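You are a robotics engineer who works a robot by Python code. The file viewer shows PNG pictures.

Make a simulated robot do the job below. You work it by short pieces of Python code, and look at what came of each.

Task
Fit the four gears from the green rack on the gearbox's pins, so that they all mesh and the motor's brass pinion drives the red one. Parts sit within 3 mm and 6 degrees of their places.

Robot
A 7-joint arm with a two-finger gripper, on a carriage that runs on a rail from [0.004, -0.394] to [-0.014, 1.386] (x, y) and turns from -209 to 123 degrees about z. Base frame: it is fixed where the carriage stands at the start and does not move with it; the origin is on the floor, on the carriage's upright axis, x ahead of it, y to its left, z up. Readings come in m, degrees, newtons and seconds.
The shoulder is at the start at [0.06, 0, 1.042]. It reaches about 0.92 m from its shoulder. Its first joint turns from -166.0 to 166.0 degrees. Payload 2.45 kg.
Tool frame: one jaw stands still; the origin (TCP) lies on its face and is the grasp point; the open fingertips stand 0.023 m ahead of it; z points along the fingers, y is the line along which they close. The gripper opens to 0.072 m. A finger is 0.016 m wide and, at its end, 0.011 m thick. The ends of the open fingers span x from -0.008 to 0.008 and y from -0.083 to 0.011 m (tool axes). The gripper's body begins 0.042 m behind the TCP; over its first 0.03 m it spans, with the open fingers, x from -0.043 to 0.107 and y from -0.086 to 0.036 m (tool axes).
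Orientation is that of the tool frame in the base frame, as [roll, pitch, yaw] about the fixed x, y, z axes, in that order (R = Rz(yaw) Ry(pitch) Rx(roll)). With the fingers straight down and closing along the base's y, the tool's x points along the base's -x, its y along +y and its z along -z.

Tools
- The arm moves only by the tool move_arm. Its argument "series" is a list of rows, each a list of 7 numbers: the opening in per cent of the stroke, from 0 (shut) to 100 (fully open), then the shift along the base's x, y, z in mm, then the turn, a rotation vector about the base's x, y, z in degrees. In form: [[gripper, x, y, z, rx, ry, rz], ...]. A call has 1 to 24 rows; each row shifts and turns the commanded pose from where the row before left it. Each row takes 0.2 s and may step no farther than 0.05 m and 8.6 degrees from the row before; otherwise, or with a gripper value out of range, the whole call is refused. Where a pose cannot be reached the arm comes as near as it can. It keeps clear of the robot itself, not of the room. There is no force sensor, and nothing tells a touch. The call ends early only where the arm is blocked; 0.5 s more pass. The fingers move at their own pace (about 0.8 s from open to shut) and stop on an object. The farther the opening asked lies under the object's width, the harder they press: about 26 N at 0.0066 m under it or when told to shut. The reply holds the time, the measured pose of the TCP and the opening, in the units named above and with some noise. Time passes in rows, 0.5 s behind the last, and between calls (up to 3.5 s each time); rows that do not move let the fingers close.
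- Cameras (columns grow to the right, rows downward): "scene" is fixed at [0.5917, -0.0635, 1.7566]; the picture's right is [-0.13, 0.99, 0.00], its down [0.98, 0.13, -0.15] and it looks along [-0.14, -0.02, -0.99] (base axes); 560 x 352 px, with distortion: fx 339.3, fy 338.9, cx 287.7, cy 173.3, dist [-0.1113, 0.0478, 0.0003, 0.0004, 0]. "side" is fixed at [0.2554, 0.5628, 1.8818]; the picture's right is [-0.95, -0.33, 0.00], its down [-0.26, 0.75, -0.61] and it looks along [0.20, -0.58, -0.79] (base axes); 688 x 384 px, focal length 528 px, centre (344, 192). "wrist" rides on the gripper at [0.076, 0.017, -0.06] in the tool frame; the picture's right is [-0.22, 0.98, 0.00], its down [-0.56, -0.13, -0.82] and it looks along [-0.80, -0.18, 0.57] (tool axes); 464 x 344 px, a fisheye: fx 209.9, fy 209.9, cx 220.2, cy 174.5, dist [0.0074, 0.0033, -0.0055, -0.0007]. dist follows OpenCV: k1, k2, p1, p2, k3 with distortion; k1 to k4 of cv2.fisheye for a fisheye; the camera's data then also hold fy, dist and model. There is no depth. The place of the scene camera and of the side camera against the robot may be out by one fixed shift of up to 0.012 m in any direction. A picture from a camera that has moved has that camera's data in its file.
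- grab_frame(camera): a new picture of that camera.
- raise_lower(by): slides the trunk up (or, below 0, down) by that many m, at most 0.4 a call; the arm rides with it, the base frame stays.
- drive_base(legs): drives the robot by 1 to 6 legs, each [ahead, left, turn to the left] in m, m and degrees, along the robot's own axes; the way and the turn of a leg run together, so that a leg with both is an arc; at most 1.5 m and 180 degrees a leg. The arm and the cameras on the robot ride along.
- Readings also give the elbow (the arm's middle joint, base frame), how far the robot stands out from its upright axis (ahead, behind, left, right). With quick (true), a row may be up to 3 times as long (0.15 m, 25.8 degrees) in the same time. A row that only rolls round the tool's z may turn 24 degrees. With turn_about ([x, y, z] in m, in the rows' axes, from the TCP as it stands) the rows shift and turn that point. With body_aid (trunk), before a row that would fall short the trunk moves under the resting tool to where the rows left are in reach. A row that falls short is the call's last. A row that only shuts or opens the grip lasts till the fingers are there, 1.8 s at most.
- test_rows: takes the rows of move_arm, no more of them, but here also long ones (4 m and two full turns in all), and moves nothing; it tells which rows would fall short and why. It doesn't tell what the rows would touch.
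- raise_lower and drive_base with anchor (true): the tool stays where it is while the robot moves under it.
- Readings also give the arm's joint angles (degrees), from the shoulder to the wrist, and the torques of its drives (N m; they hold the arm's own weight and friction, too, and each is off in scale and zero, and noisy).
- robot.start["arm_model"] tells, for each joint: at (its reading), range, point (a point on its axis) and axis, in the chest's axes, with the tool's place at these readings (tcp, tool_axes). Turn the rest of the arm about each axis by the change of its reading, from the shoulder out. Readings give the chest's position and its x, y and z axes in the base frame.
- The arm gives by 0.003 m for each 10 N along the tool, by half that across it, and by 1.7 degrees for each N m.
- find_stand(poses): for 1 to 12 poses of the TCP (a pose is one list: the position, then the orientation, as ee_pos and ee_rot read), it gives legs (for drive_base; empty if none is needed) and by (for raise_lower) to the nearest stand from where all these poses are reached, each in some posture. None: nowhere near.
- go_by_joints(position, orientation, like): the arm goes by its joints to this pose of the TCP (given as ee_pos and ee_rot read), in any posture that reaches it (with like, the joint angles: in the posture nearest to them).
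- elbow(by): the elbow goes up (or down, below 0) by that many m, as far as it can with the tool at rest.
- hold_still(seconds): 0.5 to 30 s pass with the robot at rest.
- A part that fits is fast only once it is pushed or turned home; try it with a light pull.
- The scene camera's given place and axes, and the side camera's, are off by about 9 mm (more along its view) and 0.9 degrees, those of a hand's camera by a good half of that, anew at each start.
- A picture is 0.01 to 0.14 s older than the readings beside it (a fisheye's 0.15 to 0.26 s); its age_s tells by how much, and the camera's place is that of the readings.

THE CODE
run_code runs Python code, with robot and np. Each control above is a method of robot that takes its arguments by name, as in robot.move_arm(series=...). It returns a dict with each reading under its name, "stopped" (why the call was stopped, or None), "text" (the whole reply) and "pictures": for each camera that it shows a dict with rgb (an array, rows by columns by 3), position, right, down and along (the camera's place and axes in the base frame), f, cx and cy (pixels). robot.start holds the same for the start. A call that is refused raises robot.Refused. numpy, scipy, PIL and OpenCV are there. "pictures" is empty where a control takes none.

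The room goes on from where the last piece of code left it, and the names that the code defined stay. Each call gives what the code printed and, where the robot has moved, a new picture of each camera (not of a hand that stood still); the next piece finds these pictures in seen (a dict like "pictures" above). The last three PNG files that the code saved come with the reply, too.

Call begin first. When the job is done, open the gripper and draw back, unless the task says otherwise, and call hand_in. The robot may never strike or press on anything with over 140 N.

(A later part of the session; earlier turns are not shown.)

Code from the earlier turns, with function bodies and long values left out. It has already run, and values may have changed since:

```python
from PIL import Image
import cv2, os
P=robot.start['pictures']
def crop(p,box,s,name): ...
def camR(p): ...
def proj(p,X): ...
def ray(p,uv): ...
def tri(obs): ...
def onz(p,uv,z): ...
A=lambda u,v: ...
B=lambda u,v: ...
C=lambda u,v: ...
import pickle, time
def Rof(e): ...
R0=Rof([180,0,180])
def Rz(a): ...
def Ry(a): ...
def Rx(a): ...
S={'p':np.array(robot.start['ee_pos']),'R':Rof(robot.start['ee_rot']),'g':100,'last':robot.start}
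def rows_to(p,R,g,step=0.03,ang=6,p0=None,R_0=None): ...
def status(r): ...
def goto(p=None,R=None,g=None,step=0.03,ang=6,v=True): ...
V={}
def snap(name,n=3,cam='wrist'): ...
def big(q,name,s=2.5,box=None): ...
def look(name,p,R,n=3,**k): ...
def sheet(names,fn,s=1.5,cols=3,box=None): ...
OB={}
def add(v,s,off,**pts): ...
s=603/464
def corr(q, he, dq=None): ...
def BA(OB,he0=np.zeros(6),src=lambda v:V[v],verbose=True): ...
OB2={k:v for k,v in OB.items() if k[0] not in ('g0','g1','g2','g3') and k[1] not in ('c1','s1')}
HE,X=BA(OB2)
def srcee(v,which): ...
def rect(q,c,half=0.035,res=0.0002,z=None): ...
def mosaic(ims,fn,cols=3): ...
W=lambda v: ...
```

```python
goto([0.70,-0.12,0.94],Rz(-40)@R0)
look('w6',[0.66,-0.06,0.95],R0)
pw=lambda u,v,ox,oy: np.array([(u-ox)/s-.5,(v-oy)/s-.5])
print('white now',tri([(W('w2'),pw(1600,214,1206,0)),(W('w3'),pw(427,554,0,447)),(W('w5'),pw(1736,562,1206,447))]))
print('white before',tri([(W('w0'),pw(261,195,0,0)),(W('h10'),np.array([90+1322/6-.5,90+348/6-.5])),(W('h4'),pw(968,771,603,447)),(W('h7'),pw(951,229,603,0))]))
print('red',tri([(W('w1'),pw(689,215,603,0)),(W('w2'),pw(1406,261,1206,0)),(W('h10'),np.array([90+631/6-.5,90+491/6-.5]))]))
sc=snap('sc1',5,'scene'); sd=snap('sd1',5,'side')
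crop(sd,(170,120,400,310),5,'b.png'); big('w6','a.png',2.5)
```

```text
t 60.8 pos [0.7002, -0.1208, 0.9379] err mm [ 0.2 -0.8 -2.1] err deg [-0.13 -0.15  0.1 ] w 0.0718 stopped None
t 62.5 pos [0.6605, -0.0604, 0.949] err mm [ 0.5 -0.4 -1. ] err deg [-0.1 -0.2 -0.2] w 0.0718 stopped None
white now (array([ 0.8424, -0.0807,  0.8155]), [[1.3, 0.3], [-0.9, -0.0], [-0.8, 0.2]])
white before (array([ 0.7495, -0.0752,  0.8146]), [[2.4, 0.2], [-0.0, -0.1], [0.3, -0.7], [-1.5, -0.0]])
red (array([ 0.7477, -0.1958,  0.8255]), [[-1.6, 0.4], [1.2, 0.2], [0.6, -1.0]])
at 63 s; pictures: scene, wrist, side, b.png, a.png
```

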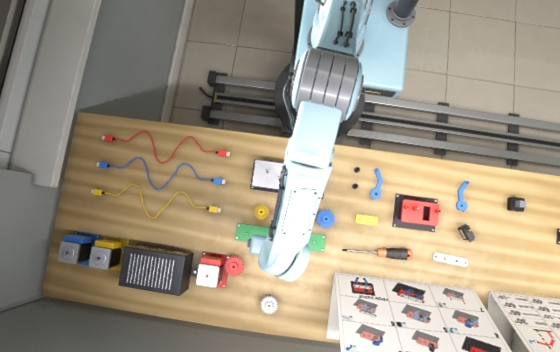

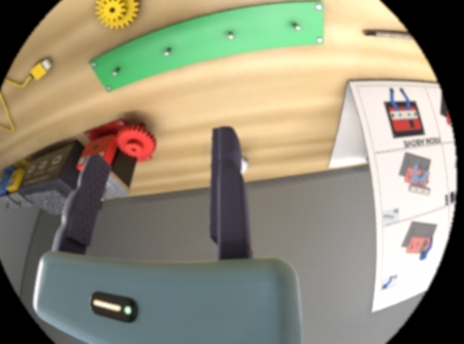

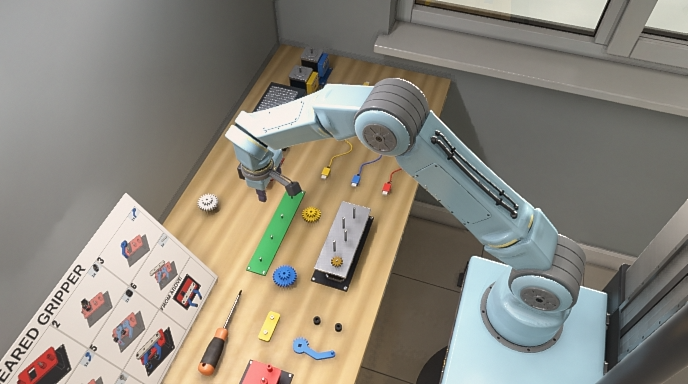

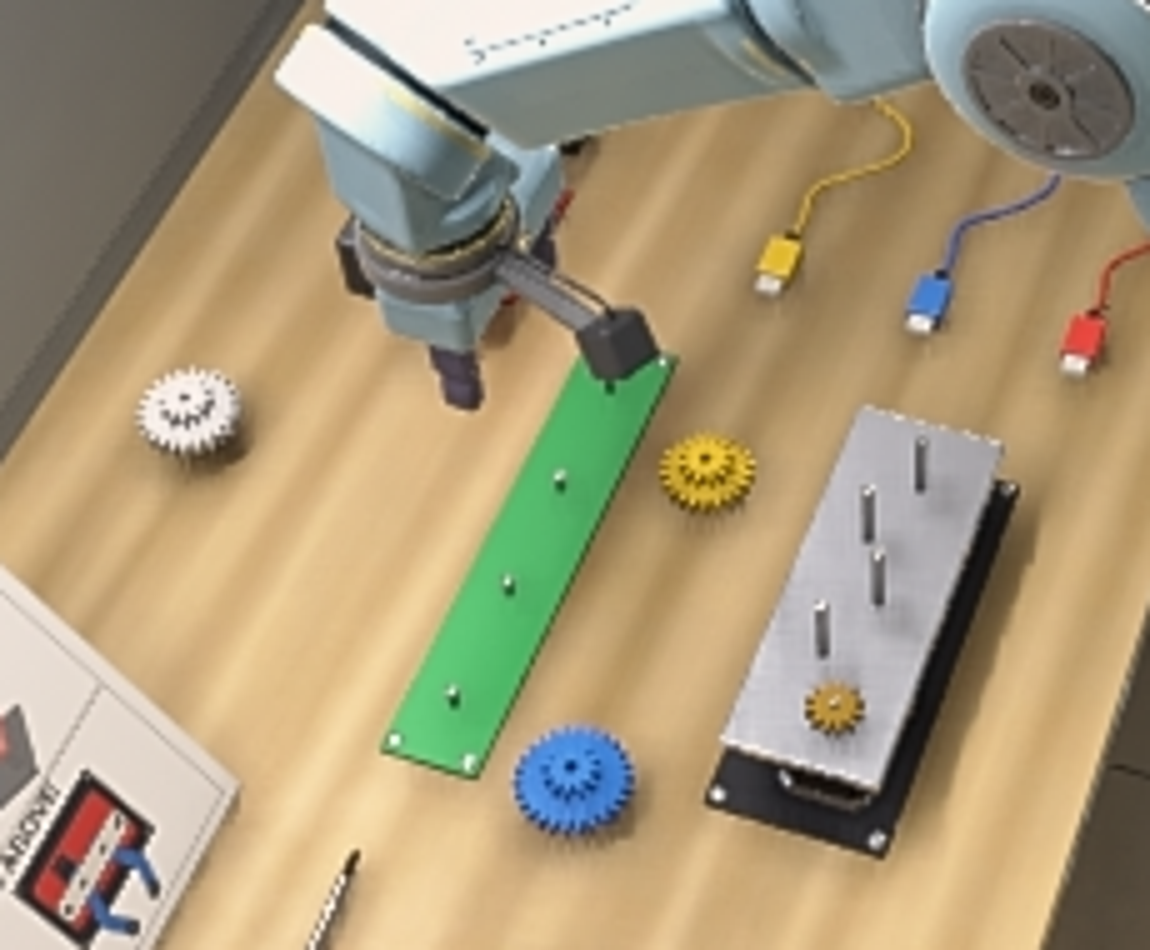

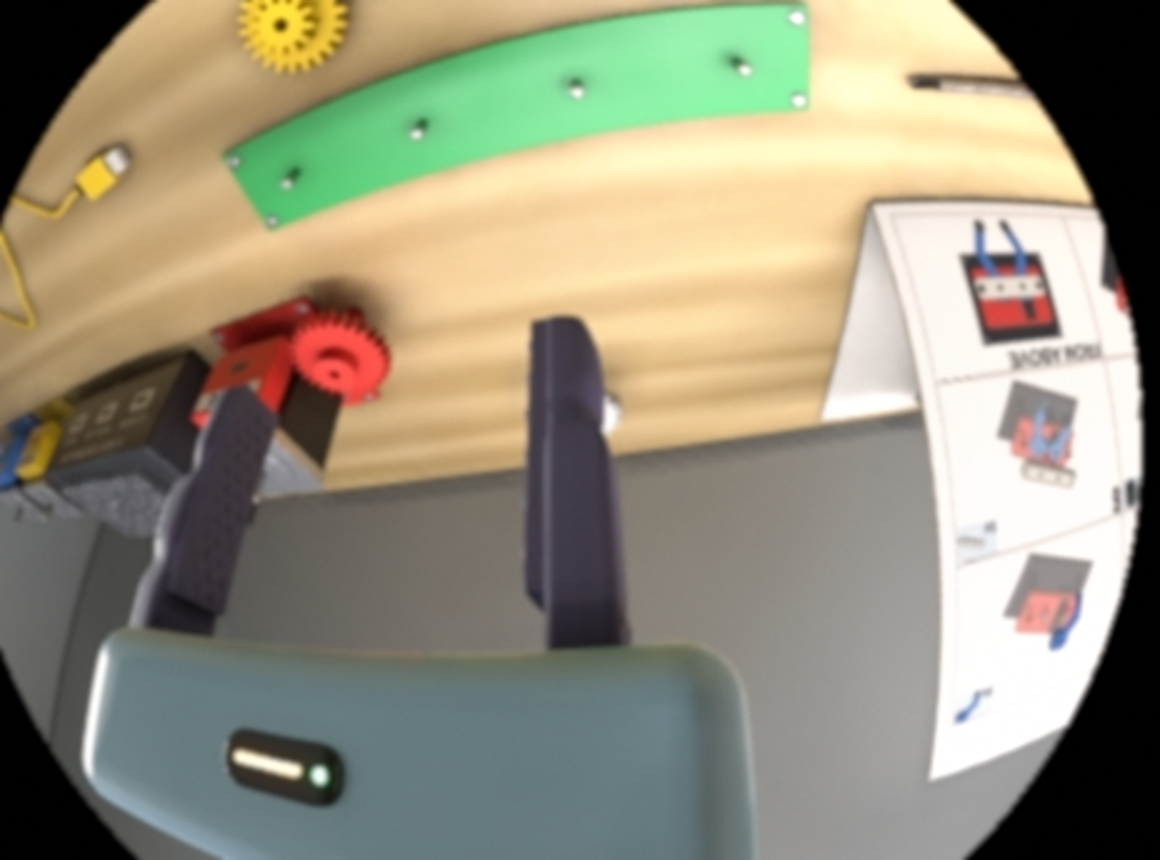

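```python
def gear_poly(N,ph,m=0.002,tip=1.0,root=1.25,wt=0.0006,wp=0.00145,wr=0.0018):
    rp=N*m/2; rt=rp+tip*m; rr=rp-root*m
    loc=np.array([[rr,-wr],[rp,-wp],[rt,-wt],[rt,wt],[rp,wp],[rr,wr]]); loc[:,0]=np.sqrt(loc[:,0]**2-loc[:,1]**2)
    a=np.radians(ph)+2*np.pi*np.arange(N)/N
    c,s_=np.cos(a)[:,None],np.sin(a)[:,None]
    return np.stack([c*loc[:,0]-s_*loc[:,1],s_*loc[:,0]+c*loc[:,1]],-1).reshape(-1,2)
def circ(r,n=32):
    a=2*np.pi*np.arange(n)/n; return r*np.stack([np.cos(a),np.sin(a)],1)
SS=6
def render(q,parts,box,sig):
    # parts: list of (poly, z0, z1, origin, Rmat, key); painter's order. returns dict of blurred basis images
    x0,y0,x1,y1=box; Wd,H=x1-x0,y1-y0
    lab=np.zeros((H*SS,Wd*SS),np.int32); lut=[{'bg':1.}]
    def px(Pn): return np.round(((proj(q,Pn)-[x0,y0]+.5)*SS-.5)*16).astype(np.int32)
    for poly,z0,z1,o,Rm,key in parts:
        n=len(poly); T=np.c_[poly,np.full(n,z1)]@Rm.T+o; tp=px(T)
        if z1>z0:
            Bm=np.c_[poly,np.full(n,z0)]@Rm.T+o; bp=px(Bm)
            e=np.roll(poly,-1,0)-poly; nr=np.stack([e[:,1],-e[:,0]],1); nr/=np.linalg.norm(nr,axis=1)[:,None]
            mid=(poly+np.roll(poly,-1,0))/2; cl=(Rm.T@(q['position']-o))[:2]
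            vis=np.where(((cl-mid)*nr).sum(1)>0)[0]; vis=vis[np.argsort(-np.linalg.norm(cl-mid[vis],axis=1))]
            rad=np.linalg.norm(mid,axis=1); rn=(rad-rad.mean())/max(np.ptp(rad),1e-9)*(np.ptp(rad)>1e-4)
            for i in vis:
                j=(i+1)%n; lut.append({key+'_s':1.,key+'_nx':nr[i,0],key+'_ny':nr[i,1],key+'_r':rn[i]})
                cv2.fillConvexPoly(lab,np.array([bp[i],bp[j],tp[j],tp[i]]),len(lut)-1,8,4)
        lut.append({key+'_t':1.}); cv2.fillPoly(lab,[tp],len(lut)-1,8,4)
    keys=sorted({k for d in lut for k in d}); out={}
    for k in keys:
        l=np.array([d.get(k,0.) for d in lut],np.float32)
        out[k]=cv2.GaussianBlur(cv2.resize(l[lab],(Wd,H),interpolation=cv2.INTER_AREA),(0,0),sig)
    return out
def polymask(polys,s_=2.5,dil=3):
    m=np.zeros((344,464),np.uint8)
    for p in polys: cv2.fillPoly(m,[np.round(np.array(p)/s_-.5).astype(np.int32)],1)
    return cv2.dilate(m,cv2.getStructuringElement(cv2.MORPH_ELLIPSE,(2*dil+1,2*dil+1)))>0
FIX=[(530,320),(560,315),(580,318),(600,360),(606,430),(620,520),(630,650),(545,650),(545,610),(525,590),(527,440)]
MOV=[(245,385),(278,420),(215,635),(130,630),(155,530),(200,430),(225,392)]
BODY=[(80,770),(105,632),(400,652),(700,645),(740,680),(760,860),(150,860)]
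yy_,xx_=np.mgrid[:344,:464]; CIRC=np.hypot(xx_-220.2,yy_-174.5)<228
MOPEN=CIRC&~polymask([FIX,MOV,BODY]); MFIX=CIRC&~polymask([FIX,BODY])
class Patch:
    def __init__(s,q,parts,mask=None,pad=5,sig=1.1,grid=12):
        s.ok=False; s.sig=sig
        pts=np.vstack([np.c_[p,np.full(len(p),z)]@Rm.T+o for p,z0,z1,o,Rm,k in parts for z in (z0,z1)]); uv=proj(q,pts)
        img=q['img']; H,Wd=img.shape[:2]
        x0,y0=np.maximum(np.floor(uv.min(0)).astype(int)-pad-3,0); x1,y1=np.minimum(np.ceil(uv.max(0)).astype(int)+pad+4,[Wd,H])
        if x1-x0<8 or y1-y0<8 or (x1-x0)*(y1-y0)>60000: return
        s.box=(x0,y0,x1,y1); b=render(q,parts,s.box,sig); fg=(b['bg']<0.5)
        m=cv2.dilate(fg.astype(np.uint8),cv2.getStructuringElement(cv2.MORPH_ELLIPSE,(2*pad+1,2*pad+1)))>0
        mk=np.ones_like(m) if mask is None else mask[y0:y1,x0:x1]
        full=cv2.contourArea(cv2.convexHull(uv.astype(np.float32)))
        s.frac=(fg&mk).sum()/max(full,1); s.m=m&mk
        if s.m.sum()<40: return
        s.I=img[y0:y1,x0:x1]; s.y=s.I[s.m]/255.
        v,u=np.nonzero(s.m)
        def rbf(g):
            G=np.array([(a,b_) for a in np.arange(u.min()-g/2,u.max()+g,g) for b_ in np.arange(v.min()-g/2,v.max()+g,g)])
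            B_=np.exp(-((u[:,None]-G[:,0])**2+(v[:,None]-G[:,1])**2)/(2*(0.7*g)**2)); return B_/B_.sum(1,keepdims=True)
        sz=max(np.ptp(u),np.ptp(v)); s.rb=rbf(max(grid,sz/6)); s.rb2=rbf(max(grid,sz/3.5))
        s.lin=np.stack([(u-u.mean())/sz*2,(v-v.mean())/sz*2],1); s.ok=True; s.keys=sorted(b); s.w=np.ones(len(u))
    def design(s,q,parts,sig=None):
        b=render(q,parts,s.box,sig or s.sig); cols=[]; reg=[]
        for k in s.keys:
            c=b[k][s.m][:,None] if k in b else np.zeros((len(s.y),1)); cols.append(c); reg+=[1e-3]
            if k=='bg': cols.append(c*s.rb); reg+=[0.02]*s.rb.shape[1]
            elif k in('w_t',): cols.append(c*s.rb2); reg+=[0.05]*s.rb2.shape[1]
            elif k.endswith(('_t','_s')): cols.append(c*s.lin); reg+=[0.05]*2
        return np.hstack(cols),np.array(reg)
    def res(s,q,parts,sig=None,show=False):
        D,reg=s.design(q,parts,sig); Dw=D*s.w[:,None]
        co=np.linalg.solve(Dw.T@Dw+np.diag(reg),Dw.T@(s.y*s.w[:,None])); f=D@co
        s.raw=f-s.y
        if show:
            M=np.zeros_like(s.I); M[s.m]=f*255; E=np.zeros_like(s.I)+128; E[s.m]=128+3*(f-s.y)*255
            return np.clip(np.hstack([s.I,M,E]),0,255).astype(np.uint8)
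        return ((f-s.y)*s.w[:,None]).ravel()
    def reweight(s,c=0.06):
        e=np.sqrt((s.raw**2).mean(1)); s.w=1/np.sqrt(np.sqrt(1+(e/c)**2))
def gn(fun,x0,h,it=6,patches=(),prior=None,tol=0.1):
    x=np.array(x0,float); h=np.array(h,float); x00=x.copy()
    f=(lambda x:np.r_[fun(x),prior(x)]) if prior else fun
    for k in range(it):
        r=f(x)
        if patches and k>0:
            for p in patches: p.reweight()
            r=f(x)
        J=np.stack([(f(x+h*e)-f(x-h*e))/2 for e in np.eye(len(x))],1)
        Hs=J.T@J; d=-np.linalg.solve(Hs+1e-4*np.eye(len(x)),J.T@r); d*=min(1,8/max(abs(d).max(),1e-9))
        best=min([(np.sum(f(x+a*d*h)**2),a) for a in (0,0.5,1,1.6)]); x=x+best[1]*d*h
        if abs(best[1]*d).max()<tol: break
    r=f(x); sd=np.sqrt(np.diag(np.linalg.inv(Hs+1e-4*np.eye(len(x))))*np.mean(r**2))*h*4
    return x,np.sqrt(np.mean(r**2)),sd
NT={'y':22,'b':26,'w':24,'r':28,'p':12}
SH=dict(hp=0.009,hw=0.008,tip=1.0,root=1.25,wt=0.0006,wp=0.00145,wr=0.0018,hole=0.003,hub=0.012,dph=0)
I3=np.eye(3)
def gear_parts(g,o,ph,ph2=None,Rm=I3,sh=None):
    # o: centre of the top face
    sh=sh or SH; o=np.array(o,float); k={a:sh[a] for a in ('tip','root','wt','wp','wr')}
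    if g=='p': return [(gear_poly(12,ph,**k),-sh['hw'],0,o,Rm,'p'),(circ(0.0025),0,0.002,o,Rm,'h')]
    top=circ(sh['hub']) if g=='r' else gear_poly(12,ph if ph2 is None else ph2,**k)
    return [(gear_poly(NT[g],ph,**k),-sh['hp']-sh['hw'],-sh['hp'],o,Rm,'w'),(top,-sh['hp'],0,o,Rm,'p'),(circ(sh['hole']),0,0,o,Rm,'h')]
def showp(ims,fn,h=260,cols=2):
    ims=[cv2.resize(i,(3*h,h),interpolation=cv2.INTER_CUBIC) for i in ims]; mosaic(ims,fn,cols)
mosaic([rect(W('w3'),[0.8424,-0.0807,0.8065],res=0.00015),rect(W('w2'),[0.8424,-0.0807,0.8065],res=0.00015),rect(W('w5'),[0.8424,-0.0807,0.8065],res=0.00015)]+[rect(W(v),[0.7477,-0.1958,0.8165],res=0.00015) for v in ['w2','w6','w5']],'a.png')
t0=time.time(); q=W('h1'); o=X['hb']; pt=Patch(q,gear_parts('b',o,0),MOPEN)
sc_=[(np.sum(pt.res(q,gear_parts('b',o,a))**2),a) for a in np.arange(0,360/26,1.5)]; a=min(sc_)[1]
sc2=[(np.sum(pt.res(q,gear_parts('b',o,a,b))**2),b) for b in np.arange(0,30,3)]; b=min(sc2)[1]; print(a,b,time.time()-t0)
def f(x):
    sh=dict(SH,hp=x[5],hw=x[6],tip=x[7],root=x[8],wt=x[9],wp=x[10],wr=x[11],hole=x[12]); return pt.res(q,gear_parts('b',x[:3],x[3],x[4],sh=sh),x[13])
x,rms,sd=gn(f,[*o,a,b,.009,.008,1,1.25,.0006,.00145,.0018,.003,1.1],[2e-4,2e-4,4e-4,.5,1,3e-4,3e-4,.1,.1,1.5e-4,1.5e-4,1.5e-4,2e-4,.05],8,[pt])
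print(x,rms,sd,time.time()-t0)
sh=dict(SH,hp=x[5],hw=x[6],tip=x[7],root=x[8],wt=x[9],wp=x[10],wr=x[11],hole=x[12])
showp([pt.res(q,gear_parts('b',x[:3],x[3],x[4],sh=sh),x[13],True)],'b.png',400,1)
```

```text
9.0 12 0.3019547462463379
[ 0.577   0.046   0.8078  8.4399 13.3989  0.009   0.0068  0.8228  1.2275  0.0006  0.0017  0.002   0.0025  1.236 ] 0.01988476154279479 [0.0001 0.     0.0001 0.0406 0.1076 0.0001 0.0002 0.019  0.0248 0.0001 0.     0.     0.     0.0206] 2.6684787273406982
at 63 s; pictures: a.png, b.png
```

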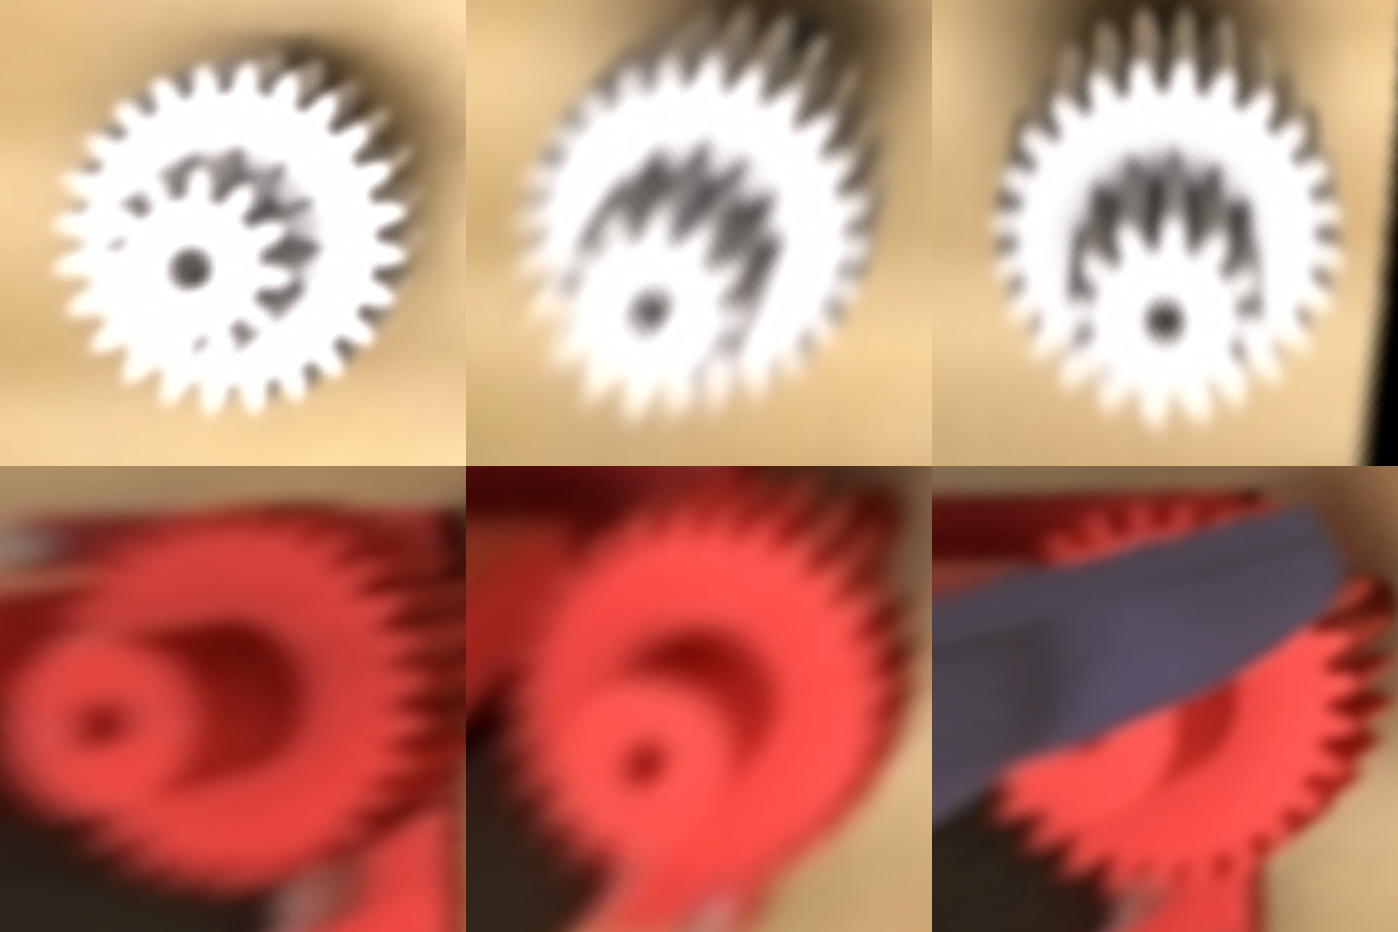

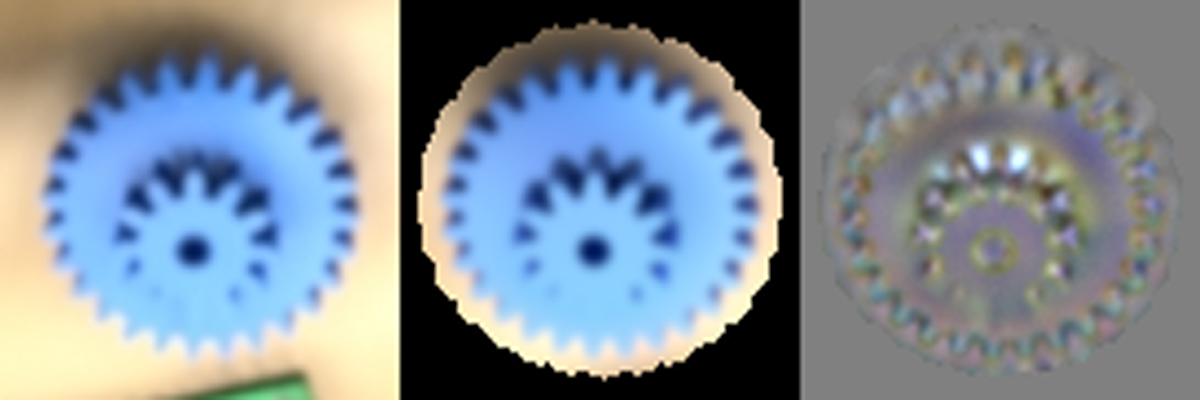

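```python
goto([0.55,-0.08,0.95],R0)
look('p0',[0.49,-0.02,0.905],R0)
look('p1',[0.49,-0.10,0.905],R0)
look('p2',[0.50,-0.08,0.905],Rz(45)@R0)
look('p3',[0.47,-0.04,0.905],Rz(80)@R0)
look('p4',[0.45,-0.10,0.905],Rz(80)@R0)
look('p5',[0.46,-0.05,0.905],Rz(20)@R0)
look('p6',[0.50,-0.04,0.905],Rz(-45)@R0)
look('p7',[0.50,-0.04,0.905],Rz(-90)@R0)
look('p8',[0.50,-0.11,0.905],Rz(-90)@R0)
look('p9',[0.49,-0.12,0.905],Rz(-45)@R0)
look('p10',[0.46,-0.05,0.915],Ry(30)@R0)
look('p11',[0.46,-0.15,0.915],Ry(30)@R0)
sheet(['p0','p1','p2','p3','p4','p5'],'a.png',1.3,3)
sheet(['p6','p7','p8','p9','p10','p11'],'b.png',1.3,3)
big('p0','c.png',5,(60,0,380,200))
```

```text
t 64.2 pos [0.5503, -0.0794, 0.9496] err mm [ 0.3  0.6 -0.4] err deg [-0.1 -0.4 -0.4] w 0.0718 stopped None
t 65.5 pos [0.4918, -0.0203, 0.9047] err mm [ 1.8 -0.3 -0.3] err deg [-0.1 -0.3 -0.4] w 0.0718 stopped None
t 67.1 pos [0.4912, -0.0996, 0.9046] err mm [ 1.2  0.4 -0.4] err deg [-0.  -0.3 -0.4] w 0.0718 stopped None
t 69.5 pos [0.5003, -0.0803, 0.9036] err mm [ 0.3 -0.3 -1.4] err deg [-0.21 -0.07  0.  ] w 0.0718 stopped None
t 71.6 pos [0.4711, -0.0418, 0.9042] err mm [ 1.1 -1.8 -0.8] err deg [-0.25 -0.26 -0.1 ] w 0.0718 stopped None
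t 73.2 pos [0.4511, -0.1015, 0.9048] err mm [ 1.1 -1.5 -0.2] err deg [ 0.05 -0.31 -0.1 ] w 0.0718 stopped None
t 76.1 pos [0.4604, -0.0513, 0.9039] err mm [ 0.4 -1.3 -1.1] err deg [-0.15 -0.16 -0.4 ] w 0.0718 stopped None
t 79.1 pos [0.4999, -0.0403, 0.9047] err mm [-0.1 -0.3 -0.3] err deg [-0.07  0.07 -0.5 ] w 0.0718 stopped None
t 81.6 pos [0.4999, -0.0401, 0.9042] err mm [-0.1 -0.1 -0.8] err deg [-0.2  0.1 -0.2] w 0.0718 stopped None
t 83.1 pos [0.5, -0.1109, 0.9046] err mm [ 0.  -0.9 -0.4] err deg [-0.1  0.1 -0.1] w 0.0718 stopped None
t 85.6 pos [0.4894, -0.1202, 0.9045] err mm [-0.6 -0.2 -0.5] err deg [-0.14 -0.14 -0.1 ] w 0.0718 stopped None
t 88.3 pos [0.4606, -0.0496, 0.9132] err mm [ 0.6  0.4 -1.8] err deg [-0.09  0.1  -0.05] w 0.0718 stopped None
t 90.1 pos [0.459, -0.1482, 0.9131] err mm [-1.   1.8 -1.9] err deg [-0.09  0.1  -0.15] w 0.0718 stopped None
at 91 s; pictures: scene, wrist, side, a.png, b.png, c.png
```

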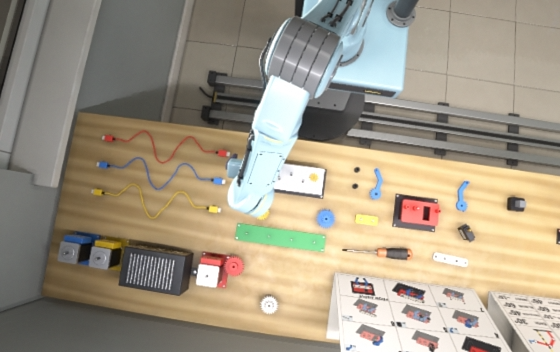

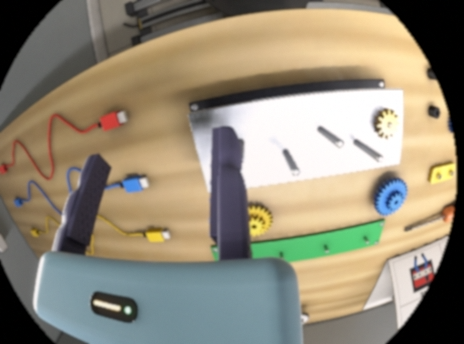

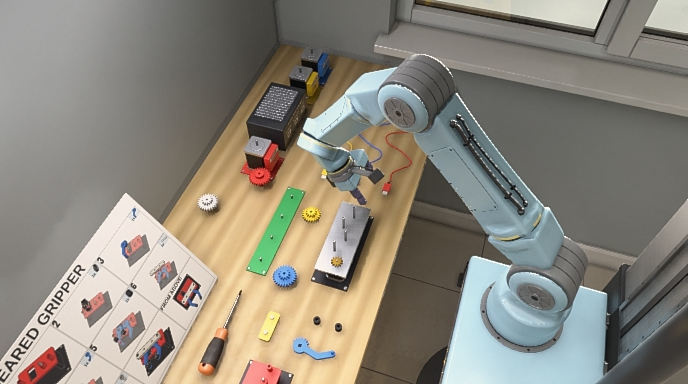

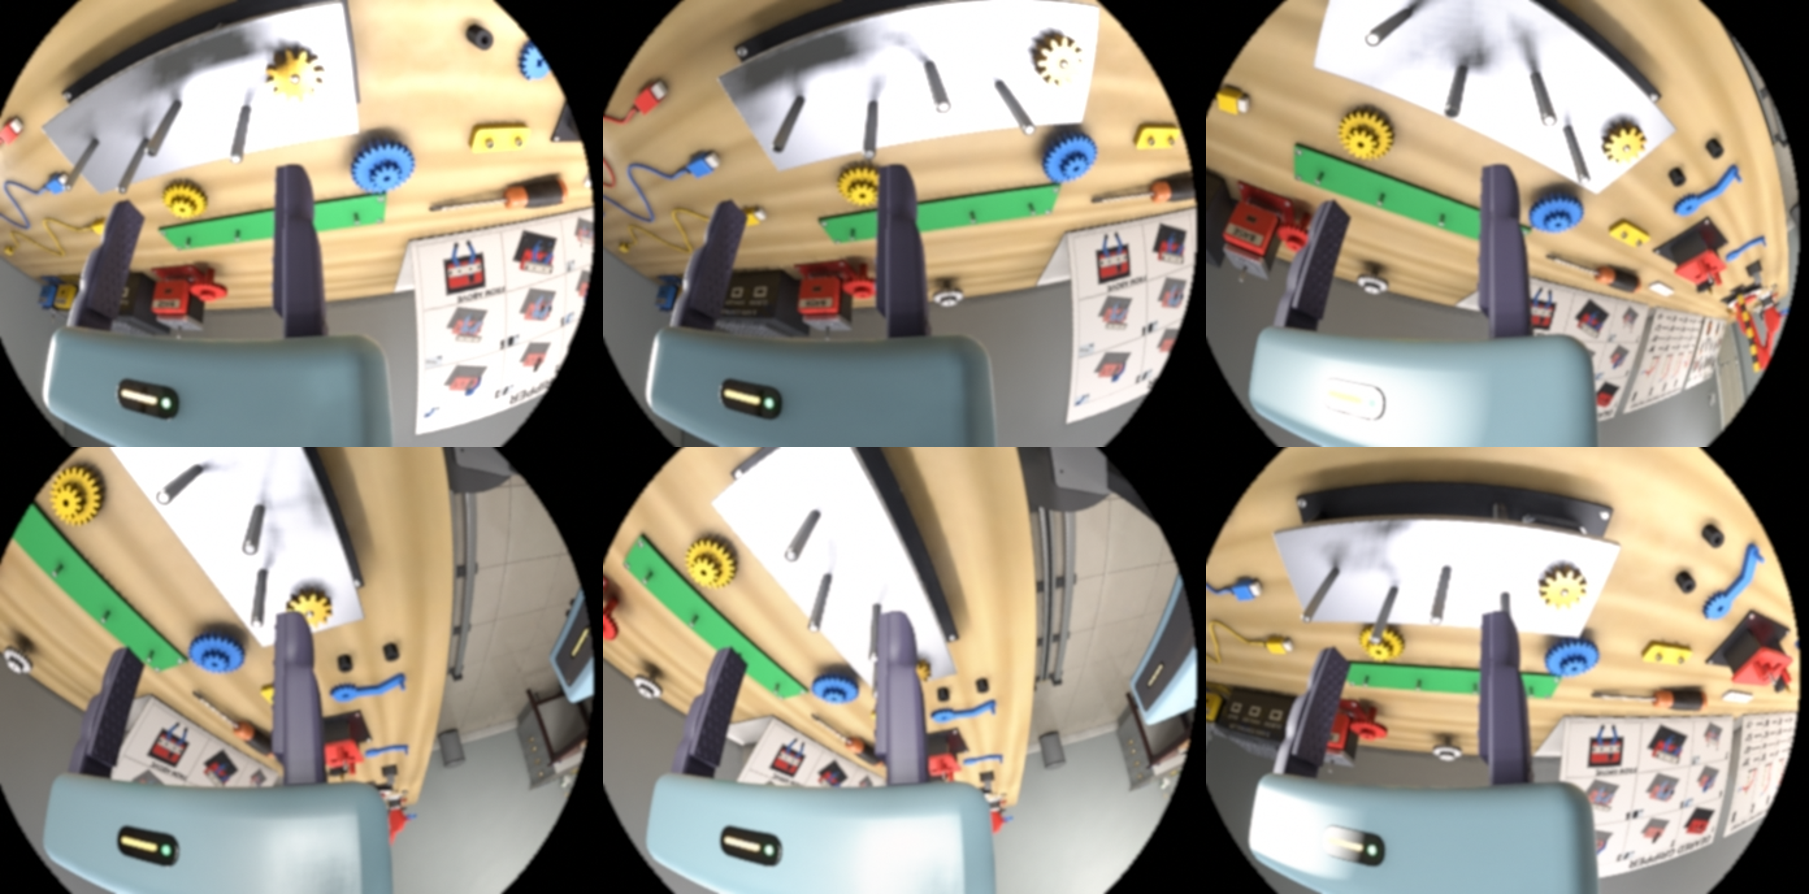

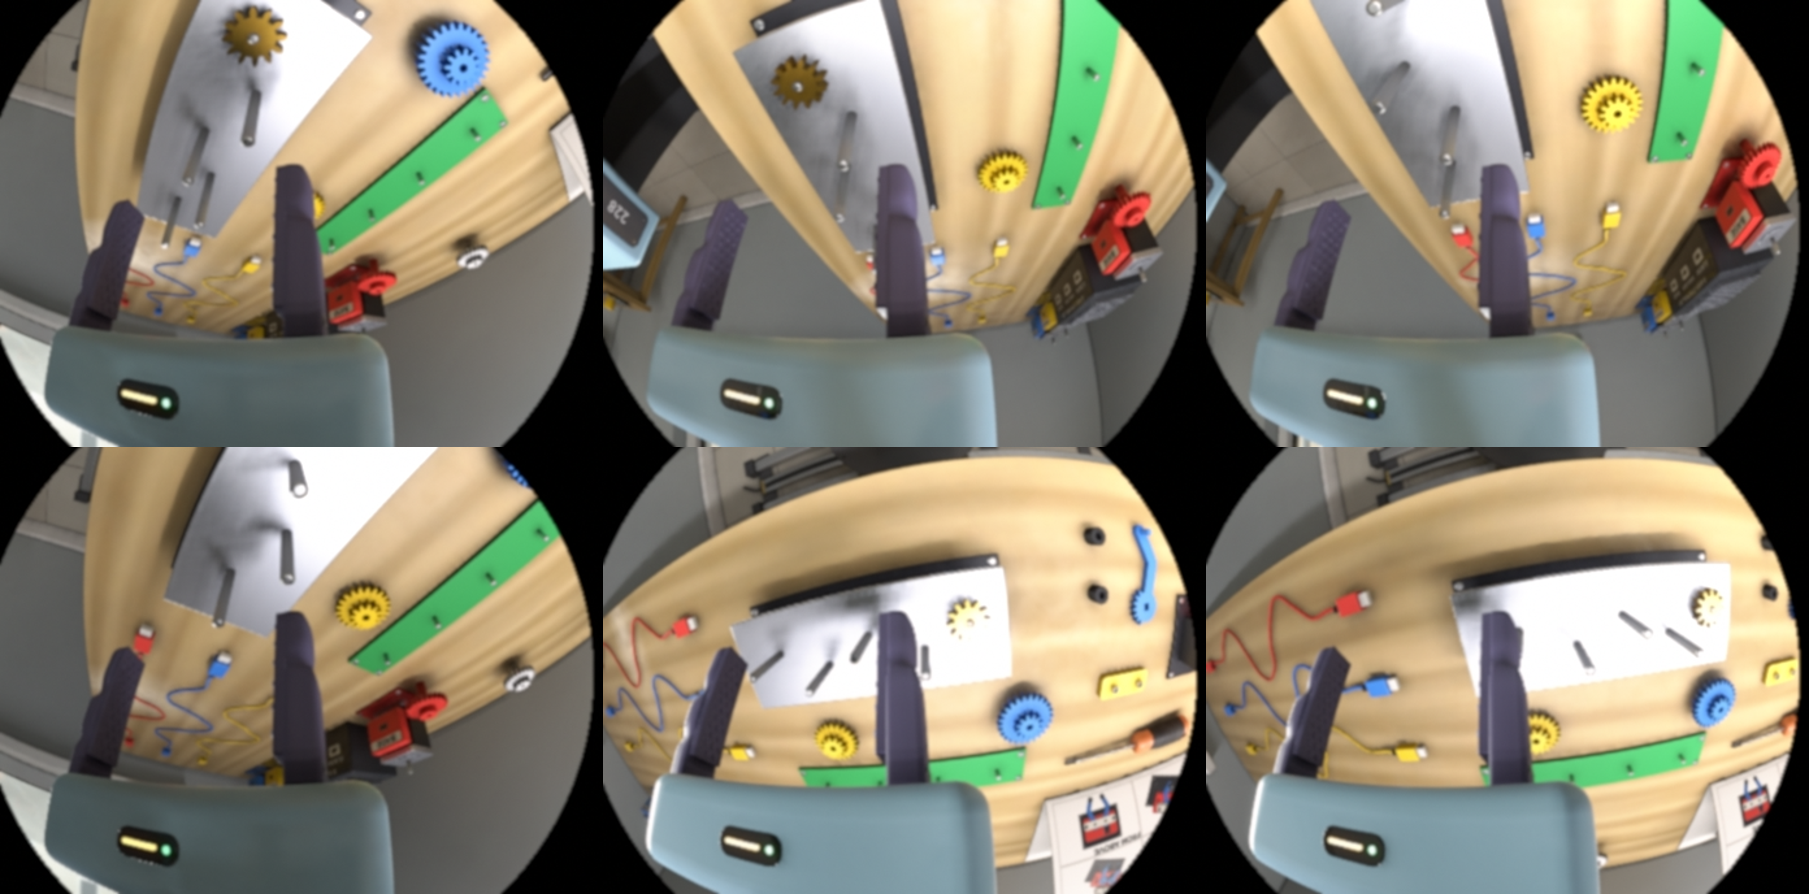

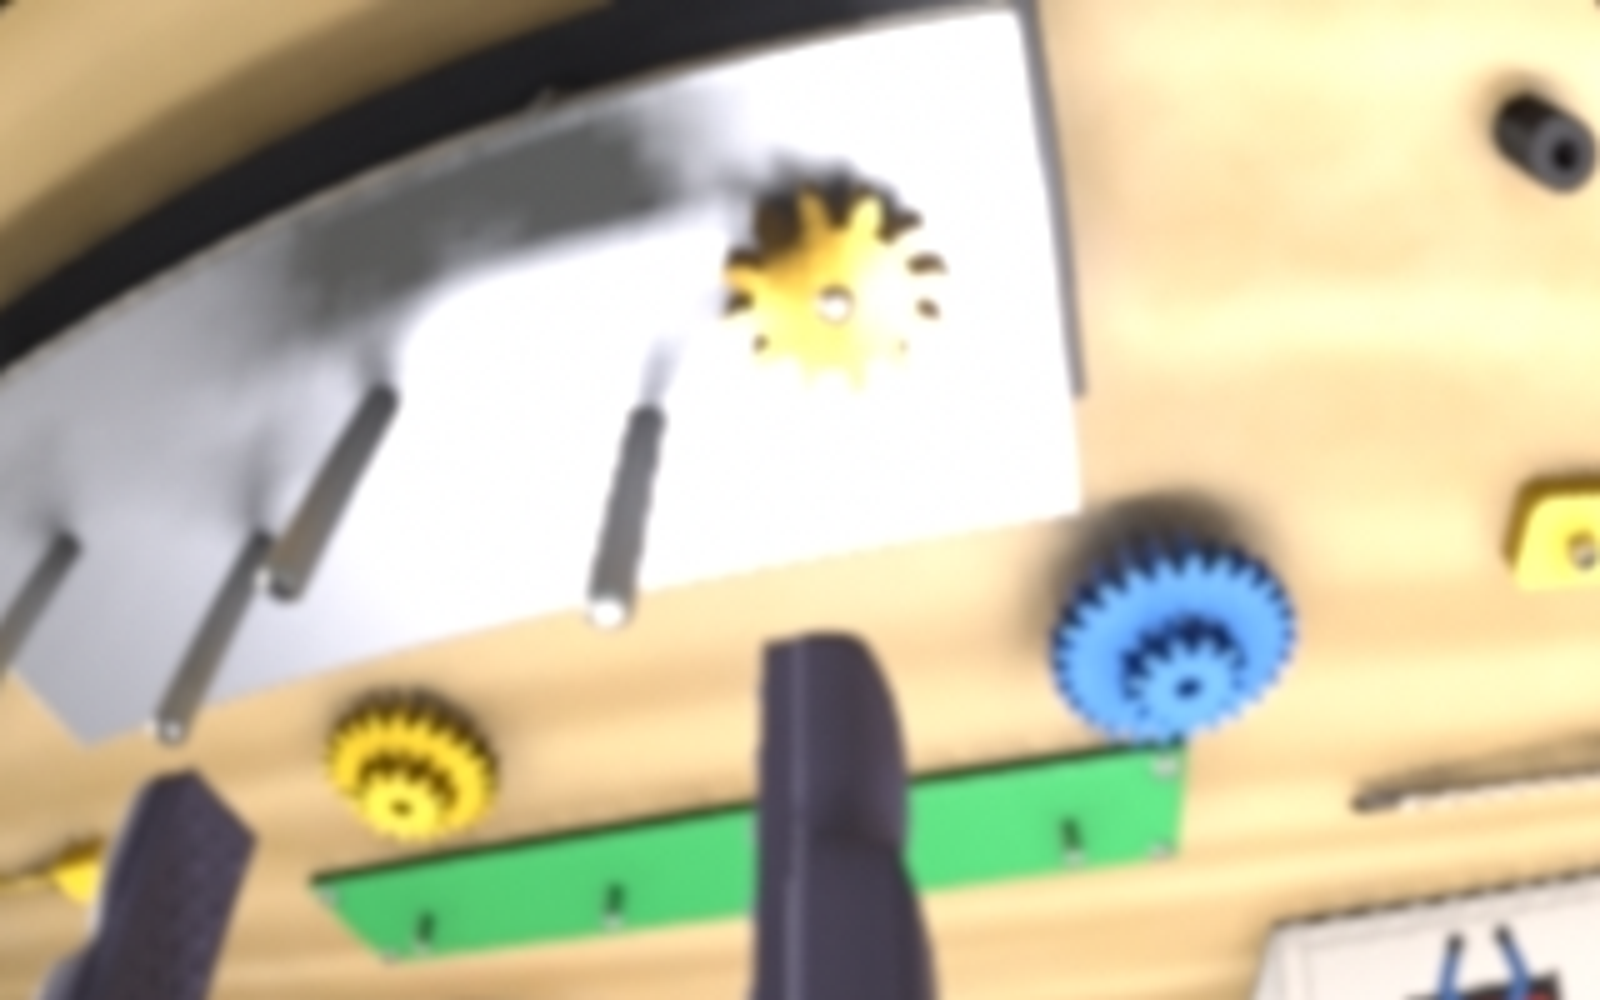

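```python
PIN={}
PIN[1]=tri([(W('p0'),np.array([60+609/5-.5,610/5-.5])),(W('p1'),pw(1030,129,603,0)),(W('p6'),pw(249,141,0,0)),(W('p3'),pw(258,622,0,447))])
PIN[2]=tri([(W('p1'),pw(943,107,603,0)),(W('p2'),pw(1549,120,1206,0)),(W('p6'),pw(189,181,0,0)),(W('p3'),pw(250,548,0,447)),(W('p9'),pw(300,490,0,447))])
PIN[3]=tri([(W('p1'),pw(870,152,603,0)),(W('p3'),pw(164,497,0,447)),(W('p9'),pw(288,578,0,447)),(W('p8'),pw(1447,160,1206,0))])
PIN[4]=tri([(W('p2'),pw(1372,39,1206,0)),(W('p4'),pw(791,554,603,447)),(W('p9'),pw(219,622,0,447)),(W('p8'),pw(1444,213,1206,0))])
for k in PIN: print(k,*PIN[k])
PINI=tri([(W('p0'),np.array([60+835/5-.5,303/5-.5])),(W('p6'),pw(254,40,0,0)),(W('p7'),pw(799,88,603,0)),(W('p2'),pw(1626,148,1206,0))]); print(PINI)
def phase_scan(pt,q,g,o,Rm=I3,sh=None):
    a=min((np.sum(pt.res(q,gear_parts(g,o,a,0,Rm,sh))**2),a) for a in np.arange(0,360/NT[g],360/NT[g]/10))[1]
    if g in 'pr': return a,0
    b=min((np.sum(pt.res(q,gear_parts(g,o,a,b,Rm,sh))**2),b) for b in np.arange(0,30,3))[1]
    return a,b
def lin(q,gam):
    q=dict(q); q['img']=255*(q['img']/255)**gam; return q
SH.update(hw=0.0075,tip=0.9,wp=0.0016,wr=0.002,hole=0.0026)
ims=[]
for g,v,o in [('b','h1',X['hb']),('b','h2',X['hb']),('y','h5',X['hy']),('y','h4',X['hy']),('w','w3',[0.8424,-0.0807,0.8155])]:
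  for gam in (1,2.2):
    q=lin(W(v),gam); pt=Patch(q,gear_parts(g,o,0),MOPEN); a,b=phase_scan(pt,q,g,o)
    def f(x,show=False):
        sh=dict(SH,hp=x[5],hw=x[6],tip=x[7],root=x[8],wt=x[9],wp=x[10],wr=x[11],hole=x[12]); return pt.res(q,gear_parts(g,x[:3],x[3],x[4],sh=sh),x[13],show)
    x,rms,sd=gn(f,[*o,a,b,.009,.0075,.9,1.25,.0006,.0016,.002,.0026,1.2],[2e-4,2e-4,4e-4,.5,1,3e-4,3e-4,.1,.1,1.5e-4,1.5e-4,1.5e-4,2e-4,.05],8,[pt])
    f(x); fit=np.clip(pt.raw+pt.y,1e-4,1)**(1/gam)-pt.y**(1/gam)
    print(g,v,gam,x,round(np.sqrt(np.mean(fit**2)),4)); ims.append(f(x,True))
showp(ims,'a.png',250,2)
```

```text
1 [ 0.4827 -0.0381  0.8701] [[0.2, -0.9], [-0.2, 0.4], [0.2, 0.6], [0.2, 0.2]]
2 [ 0.4678 -0.073   0.8696] [[0.5, -0.8], [0.0, 1.0], [0.3, -0.3], [1.4, -0.7], [-0.0, 2.2]]
3 [ 0.4839 -0.1051  0.8696] [[-0.2, 0.8], [1.6, -0.9], [0.5, 1.1], [-0.3, -0.7]]
4 [ 0.4696 -0.1421  0.8692] [[1.5, 0.0], [1.6, -1.0], [0.7, 0.5], [0.8, 1.0]]
(array([ 0.4664, -0.0087,  0.8406]), [[-0.2, -0.6], [0.4, -0.4], [-0.7, 0.5], [-0.9, 0.5]])
b h1 1 [ 0.5769  0.046   0.8078  8.4457 13.4215  0.0091  0.0067  0.8225  1.2172  0.0006  0.0017  0.002   0.0025  1.238 ] 0.0228
b h1 2.2 [ 0.5769  0.046   0.8078  8.442  13.3363  0.009   0.0076  0.8181  1.2695  0.0006  0.0016  0.0018  0.0028  1.2351] 0.0304
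b h2 1 [ 0.5774  0.0461  0.8073  8.4576 13.0259  0.009   0.0035  1.1135  1.2903  0.0004  0.0014  0.0017  0.003   1.4315] 0.0156
b h2 2.2 [ 0.5774  0.0462  0.8077  8.3805 13.1804  0.0091  0.0068  0.9086  1.3339  0.0004  0.0014  0.0017  0.0031  1.5886] 0.0166
y h5 1 [ 0.586  -0.1441  0.7976 10.6246  2.4891  0.0092  0.0065  0.9585  1.0866  0.0008  0.0021  0.0019  0.0025  1.2634] 0.022
y h5 2.2 [ 0.5863 -0.1443  0.797  10.6105  2.5112  0.0091  0.0085  0.9849  1.1998  0.0004  0.0014  0.0013  0.0031  1.1625] 0.0246
y h4 1 [ 0.5853 -0.1459  0.7963 10.536   2.249   0.0092  0.0083  1.0567  1.112   0.0005  0.0015  0.0017  0.0028  1.2614] 0.0143
y h4 2.2 [ 0.5853 -0.146   0.796  10.4365  2.2065  0.0092  0.0098  1.0628  1.1222  0.0003  0.0014  0.0012  0.0032  1.2597] 0.0161
w w3 1 [ 0.8424 -0.0799  0.8175  9.1767 23.9161  0.0089  0.0076  0.8588  1.0919  0.0008  0.0018  0.0019  0.0026  0.8982] 0.0211
w w3 2.2 [ 0.8426 -0.0802  0.8171  9.1584 23.9638  0.009   0.0074  0.8506  1.1096  0.0008  0.0016  0.0018  0.0028  0.8012] 0.023
at 91 s; pictures: a.png
```

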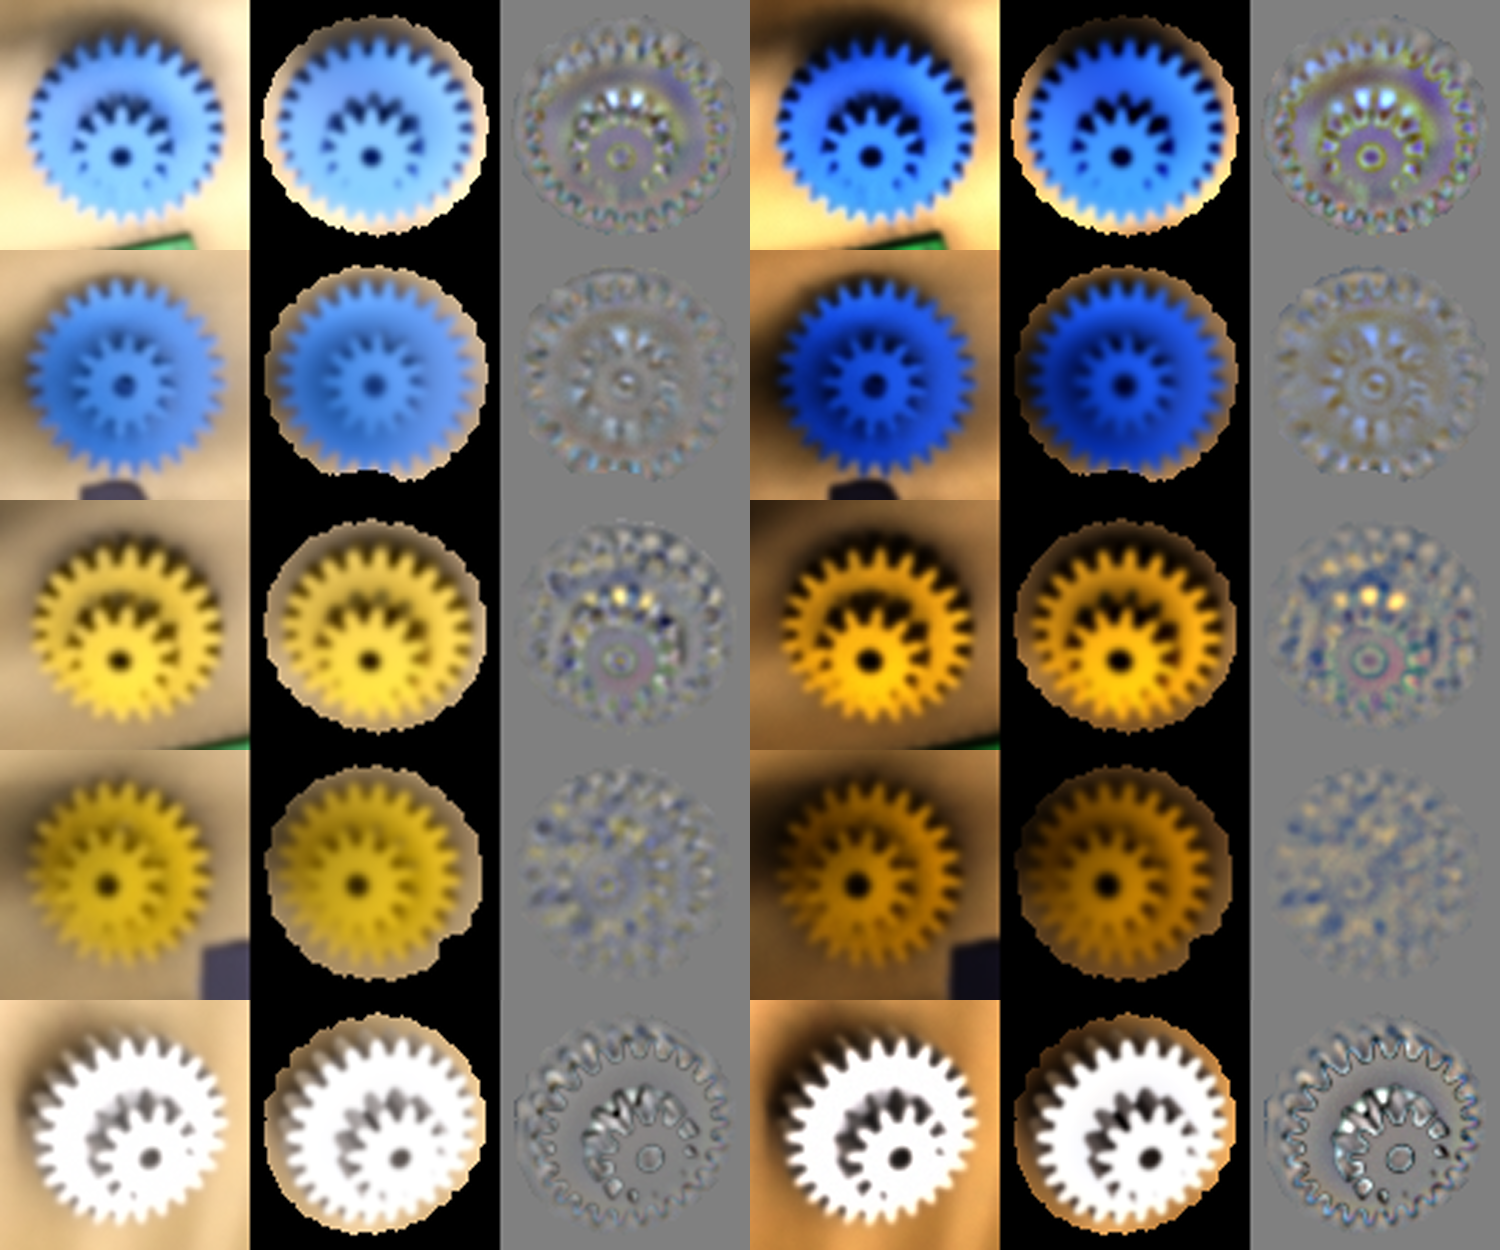

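```python
SH.update(hp=0.009,hw=0.008,tip=0.95,root=1.25,wt=0.0005,wp=0.00145,wr=0.0017,hole=0.003,hub=0.012)
GAM=2.0
def pin_parts(o,h=0.042,r=0.0025):
    o=np.array(o,float); return [(circ(r,24),-h,-0.0008,o,I3,'a'),(circ(r-0.0007,24),0,0,o,I3,'c')]
OBJ={'y':dict(o=np.array([0.5857,-0.145,0.7967]),ph=92.33),'b':dict(o=np.array([0.577,0.046,0.8070]),ph=133.05),'w':dict(o=np.array([0.8425,-0.0803,0.816]),ph=24.1),'r':dict(o=np.array([0.7477,-0.1958,0.8255]),ph=0),'p':dict(o=np.array([0.4664,-0.0087,0.8375]),ph=0)}
for k in PIN: OBJ[k]=dict(o=PIN[k][0].copy(),h=0.042)
def parts_of(k,d=0,ob=None):
    ob=ob or OBJ[k]
    if isinstance(k,int): return pin_parts(ob['o']+d,ob['h'])
    return gear_parts(k,ob['o']+d,ob['ph'],Rm=ob.get('R',I3),sh=dict(SH,**ob.get('sh',{})))
# red: number of teeth and phase ; brass pinion: phase and thickness
for v in ['w5','w4','w2','h10','w1','w6']:
    q=lin(W(v),GAM); out=[]
    for N in (26,28,30):
        NT['r']=N; o=OBJ['r']['o']; pt=Patch(q,gear_parts('r',o,0),MOPEN); a,_=phase_scan(pt,q,'r',o)
        x,rms,sd=gn(lambda x:pt.res(q,gear_parts('r',x[:3],x[3],sh=dict(SH,hub=x[4],hp=x[5])),1.2),[*o,a,.012,.009],[2e-4,2e-4,2e-4,.5,2e-4,2e-4],6)
        print(v,N,x,round(rms,4))
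ims=[]
for v in ['p6','p7','p2','p5','g9','h0']:
    q=lin(W(v),GAM); o=OBJ['p']['o']; pt=Patch(q,gear_parts('p',o,0),MOPEN); a,_=phase_scan(pt,q,'p',o)
    f=lambda x,show=False:pt.res(q,gear_parts('p',x[:3],x[3],sh=dict(SH,hw=x[4])),1.2,show)
    x,rms,sd=gn(f,[*o,a,.008],[2e-4,2e-4,2e-4,.5,3e-4],8,[pt]); print(v,x,rms); ims.append(f(x,True))
showp(ims,'a.png',200,2)
```

```text
w5 26 [ 0.7478 -0.1944  0.8271 13.007   0.0112  0.0096] 0.0196
w5 28 [ 0.7474 -0.1979  0.8254  2.9543  0.0131  0.0095] 0.0241
w5 30 [ 0.7497 -0.2035  0.8206  9.274   0.0141  0.0094] 0.0298
w4 26 [ 0.7466 -0.1975  0.8238  5.7255  0.0125  0.0092] 0.0148
w4 28 [ 0.7486 -0.1957  0.8255  5.1035  0.0131  0.0097] 0.0132
w4 30 [ 0.7478 -0.2012  0.8216 11.9222  0.0145  0.0093] 0.016
w2 26 [ 0.7472 -0.1953  0.8265 11.0824  0.0117  0.0097] 0.0205
w2 28 [ 0.7482 -0.2004  0.8241  3.9154  0.0122  0.0098] 0.0238
w2 30 [ 0.7491 -0.2033  0.8225 -1.023   0.0126  0.0097] 0.0304
h10 26 [ 0.7475 -0.1961  0.8271  9.187   0.012   0.01  ] 0.0244
h10 28 [ 0.7495 -0.1965  0.826   7.7864  0.0126  0.0094] 0.0222
h10 30 [ 0.7529 -0.1978  0.8236  5.7395  0.0133  0.0088] 0.0262
w1 26 [ 0.7485 -0.195   0.8256  9.2858  0.0118  0.0099] 0.0147
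w1 28 [ 0.7515 -0.1994  0.823   5.5545  0.0125  0.0097] 0.0161
w1 30 [ 0.7525 -0.2016  0.8217 12.8323  0.0128  0.009 ] 0.0217
w6 26 [ 0.7481 -0.1952  0.8262  9.3021  0.0123  0.01  ] 0.0246
w6 28 [ 0.748  -0.196   0.826   4.3019  0.0121  0.0096] 0.0281
w6 30 [ 0.7496 -0.1965  0.825   2.6814  0.0128  0.009 ] 0.0346
p6 [ 0.4659 -0.0092  0.8377  1.6188  0.0068] 0.03114309699745592
p7 [ 0.4655 -0.0085  0.8374  0.9834  0.0076] 0.013470621638325967
p2 [ 0.4674 -0.0029  0.8319 17.9898  0.0085] 0.06095057553728723
p5 [ 0.4683 -0.0075  0.8372 30.7287  0.0075] 0.03856678194044417
g9 [ 0.4676 -0.0094  0.8379 31.0786  0.008 ] 0.021743398119272398
h0 [ 0.4654 -0.0103  0.8372  1.1194  0.0084] 0.009687693295073088
at 91 s; pictures: a.png
```

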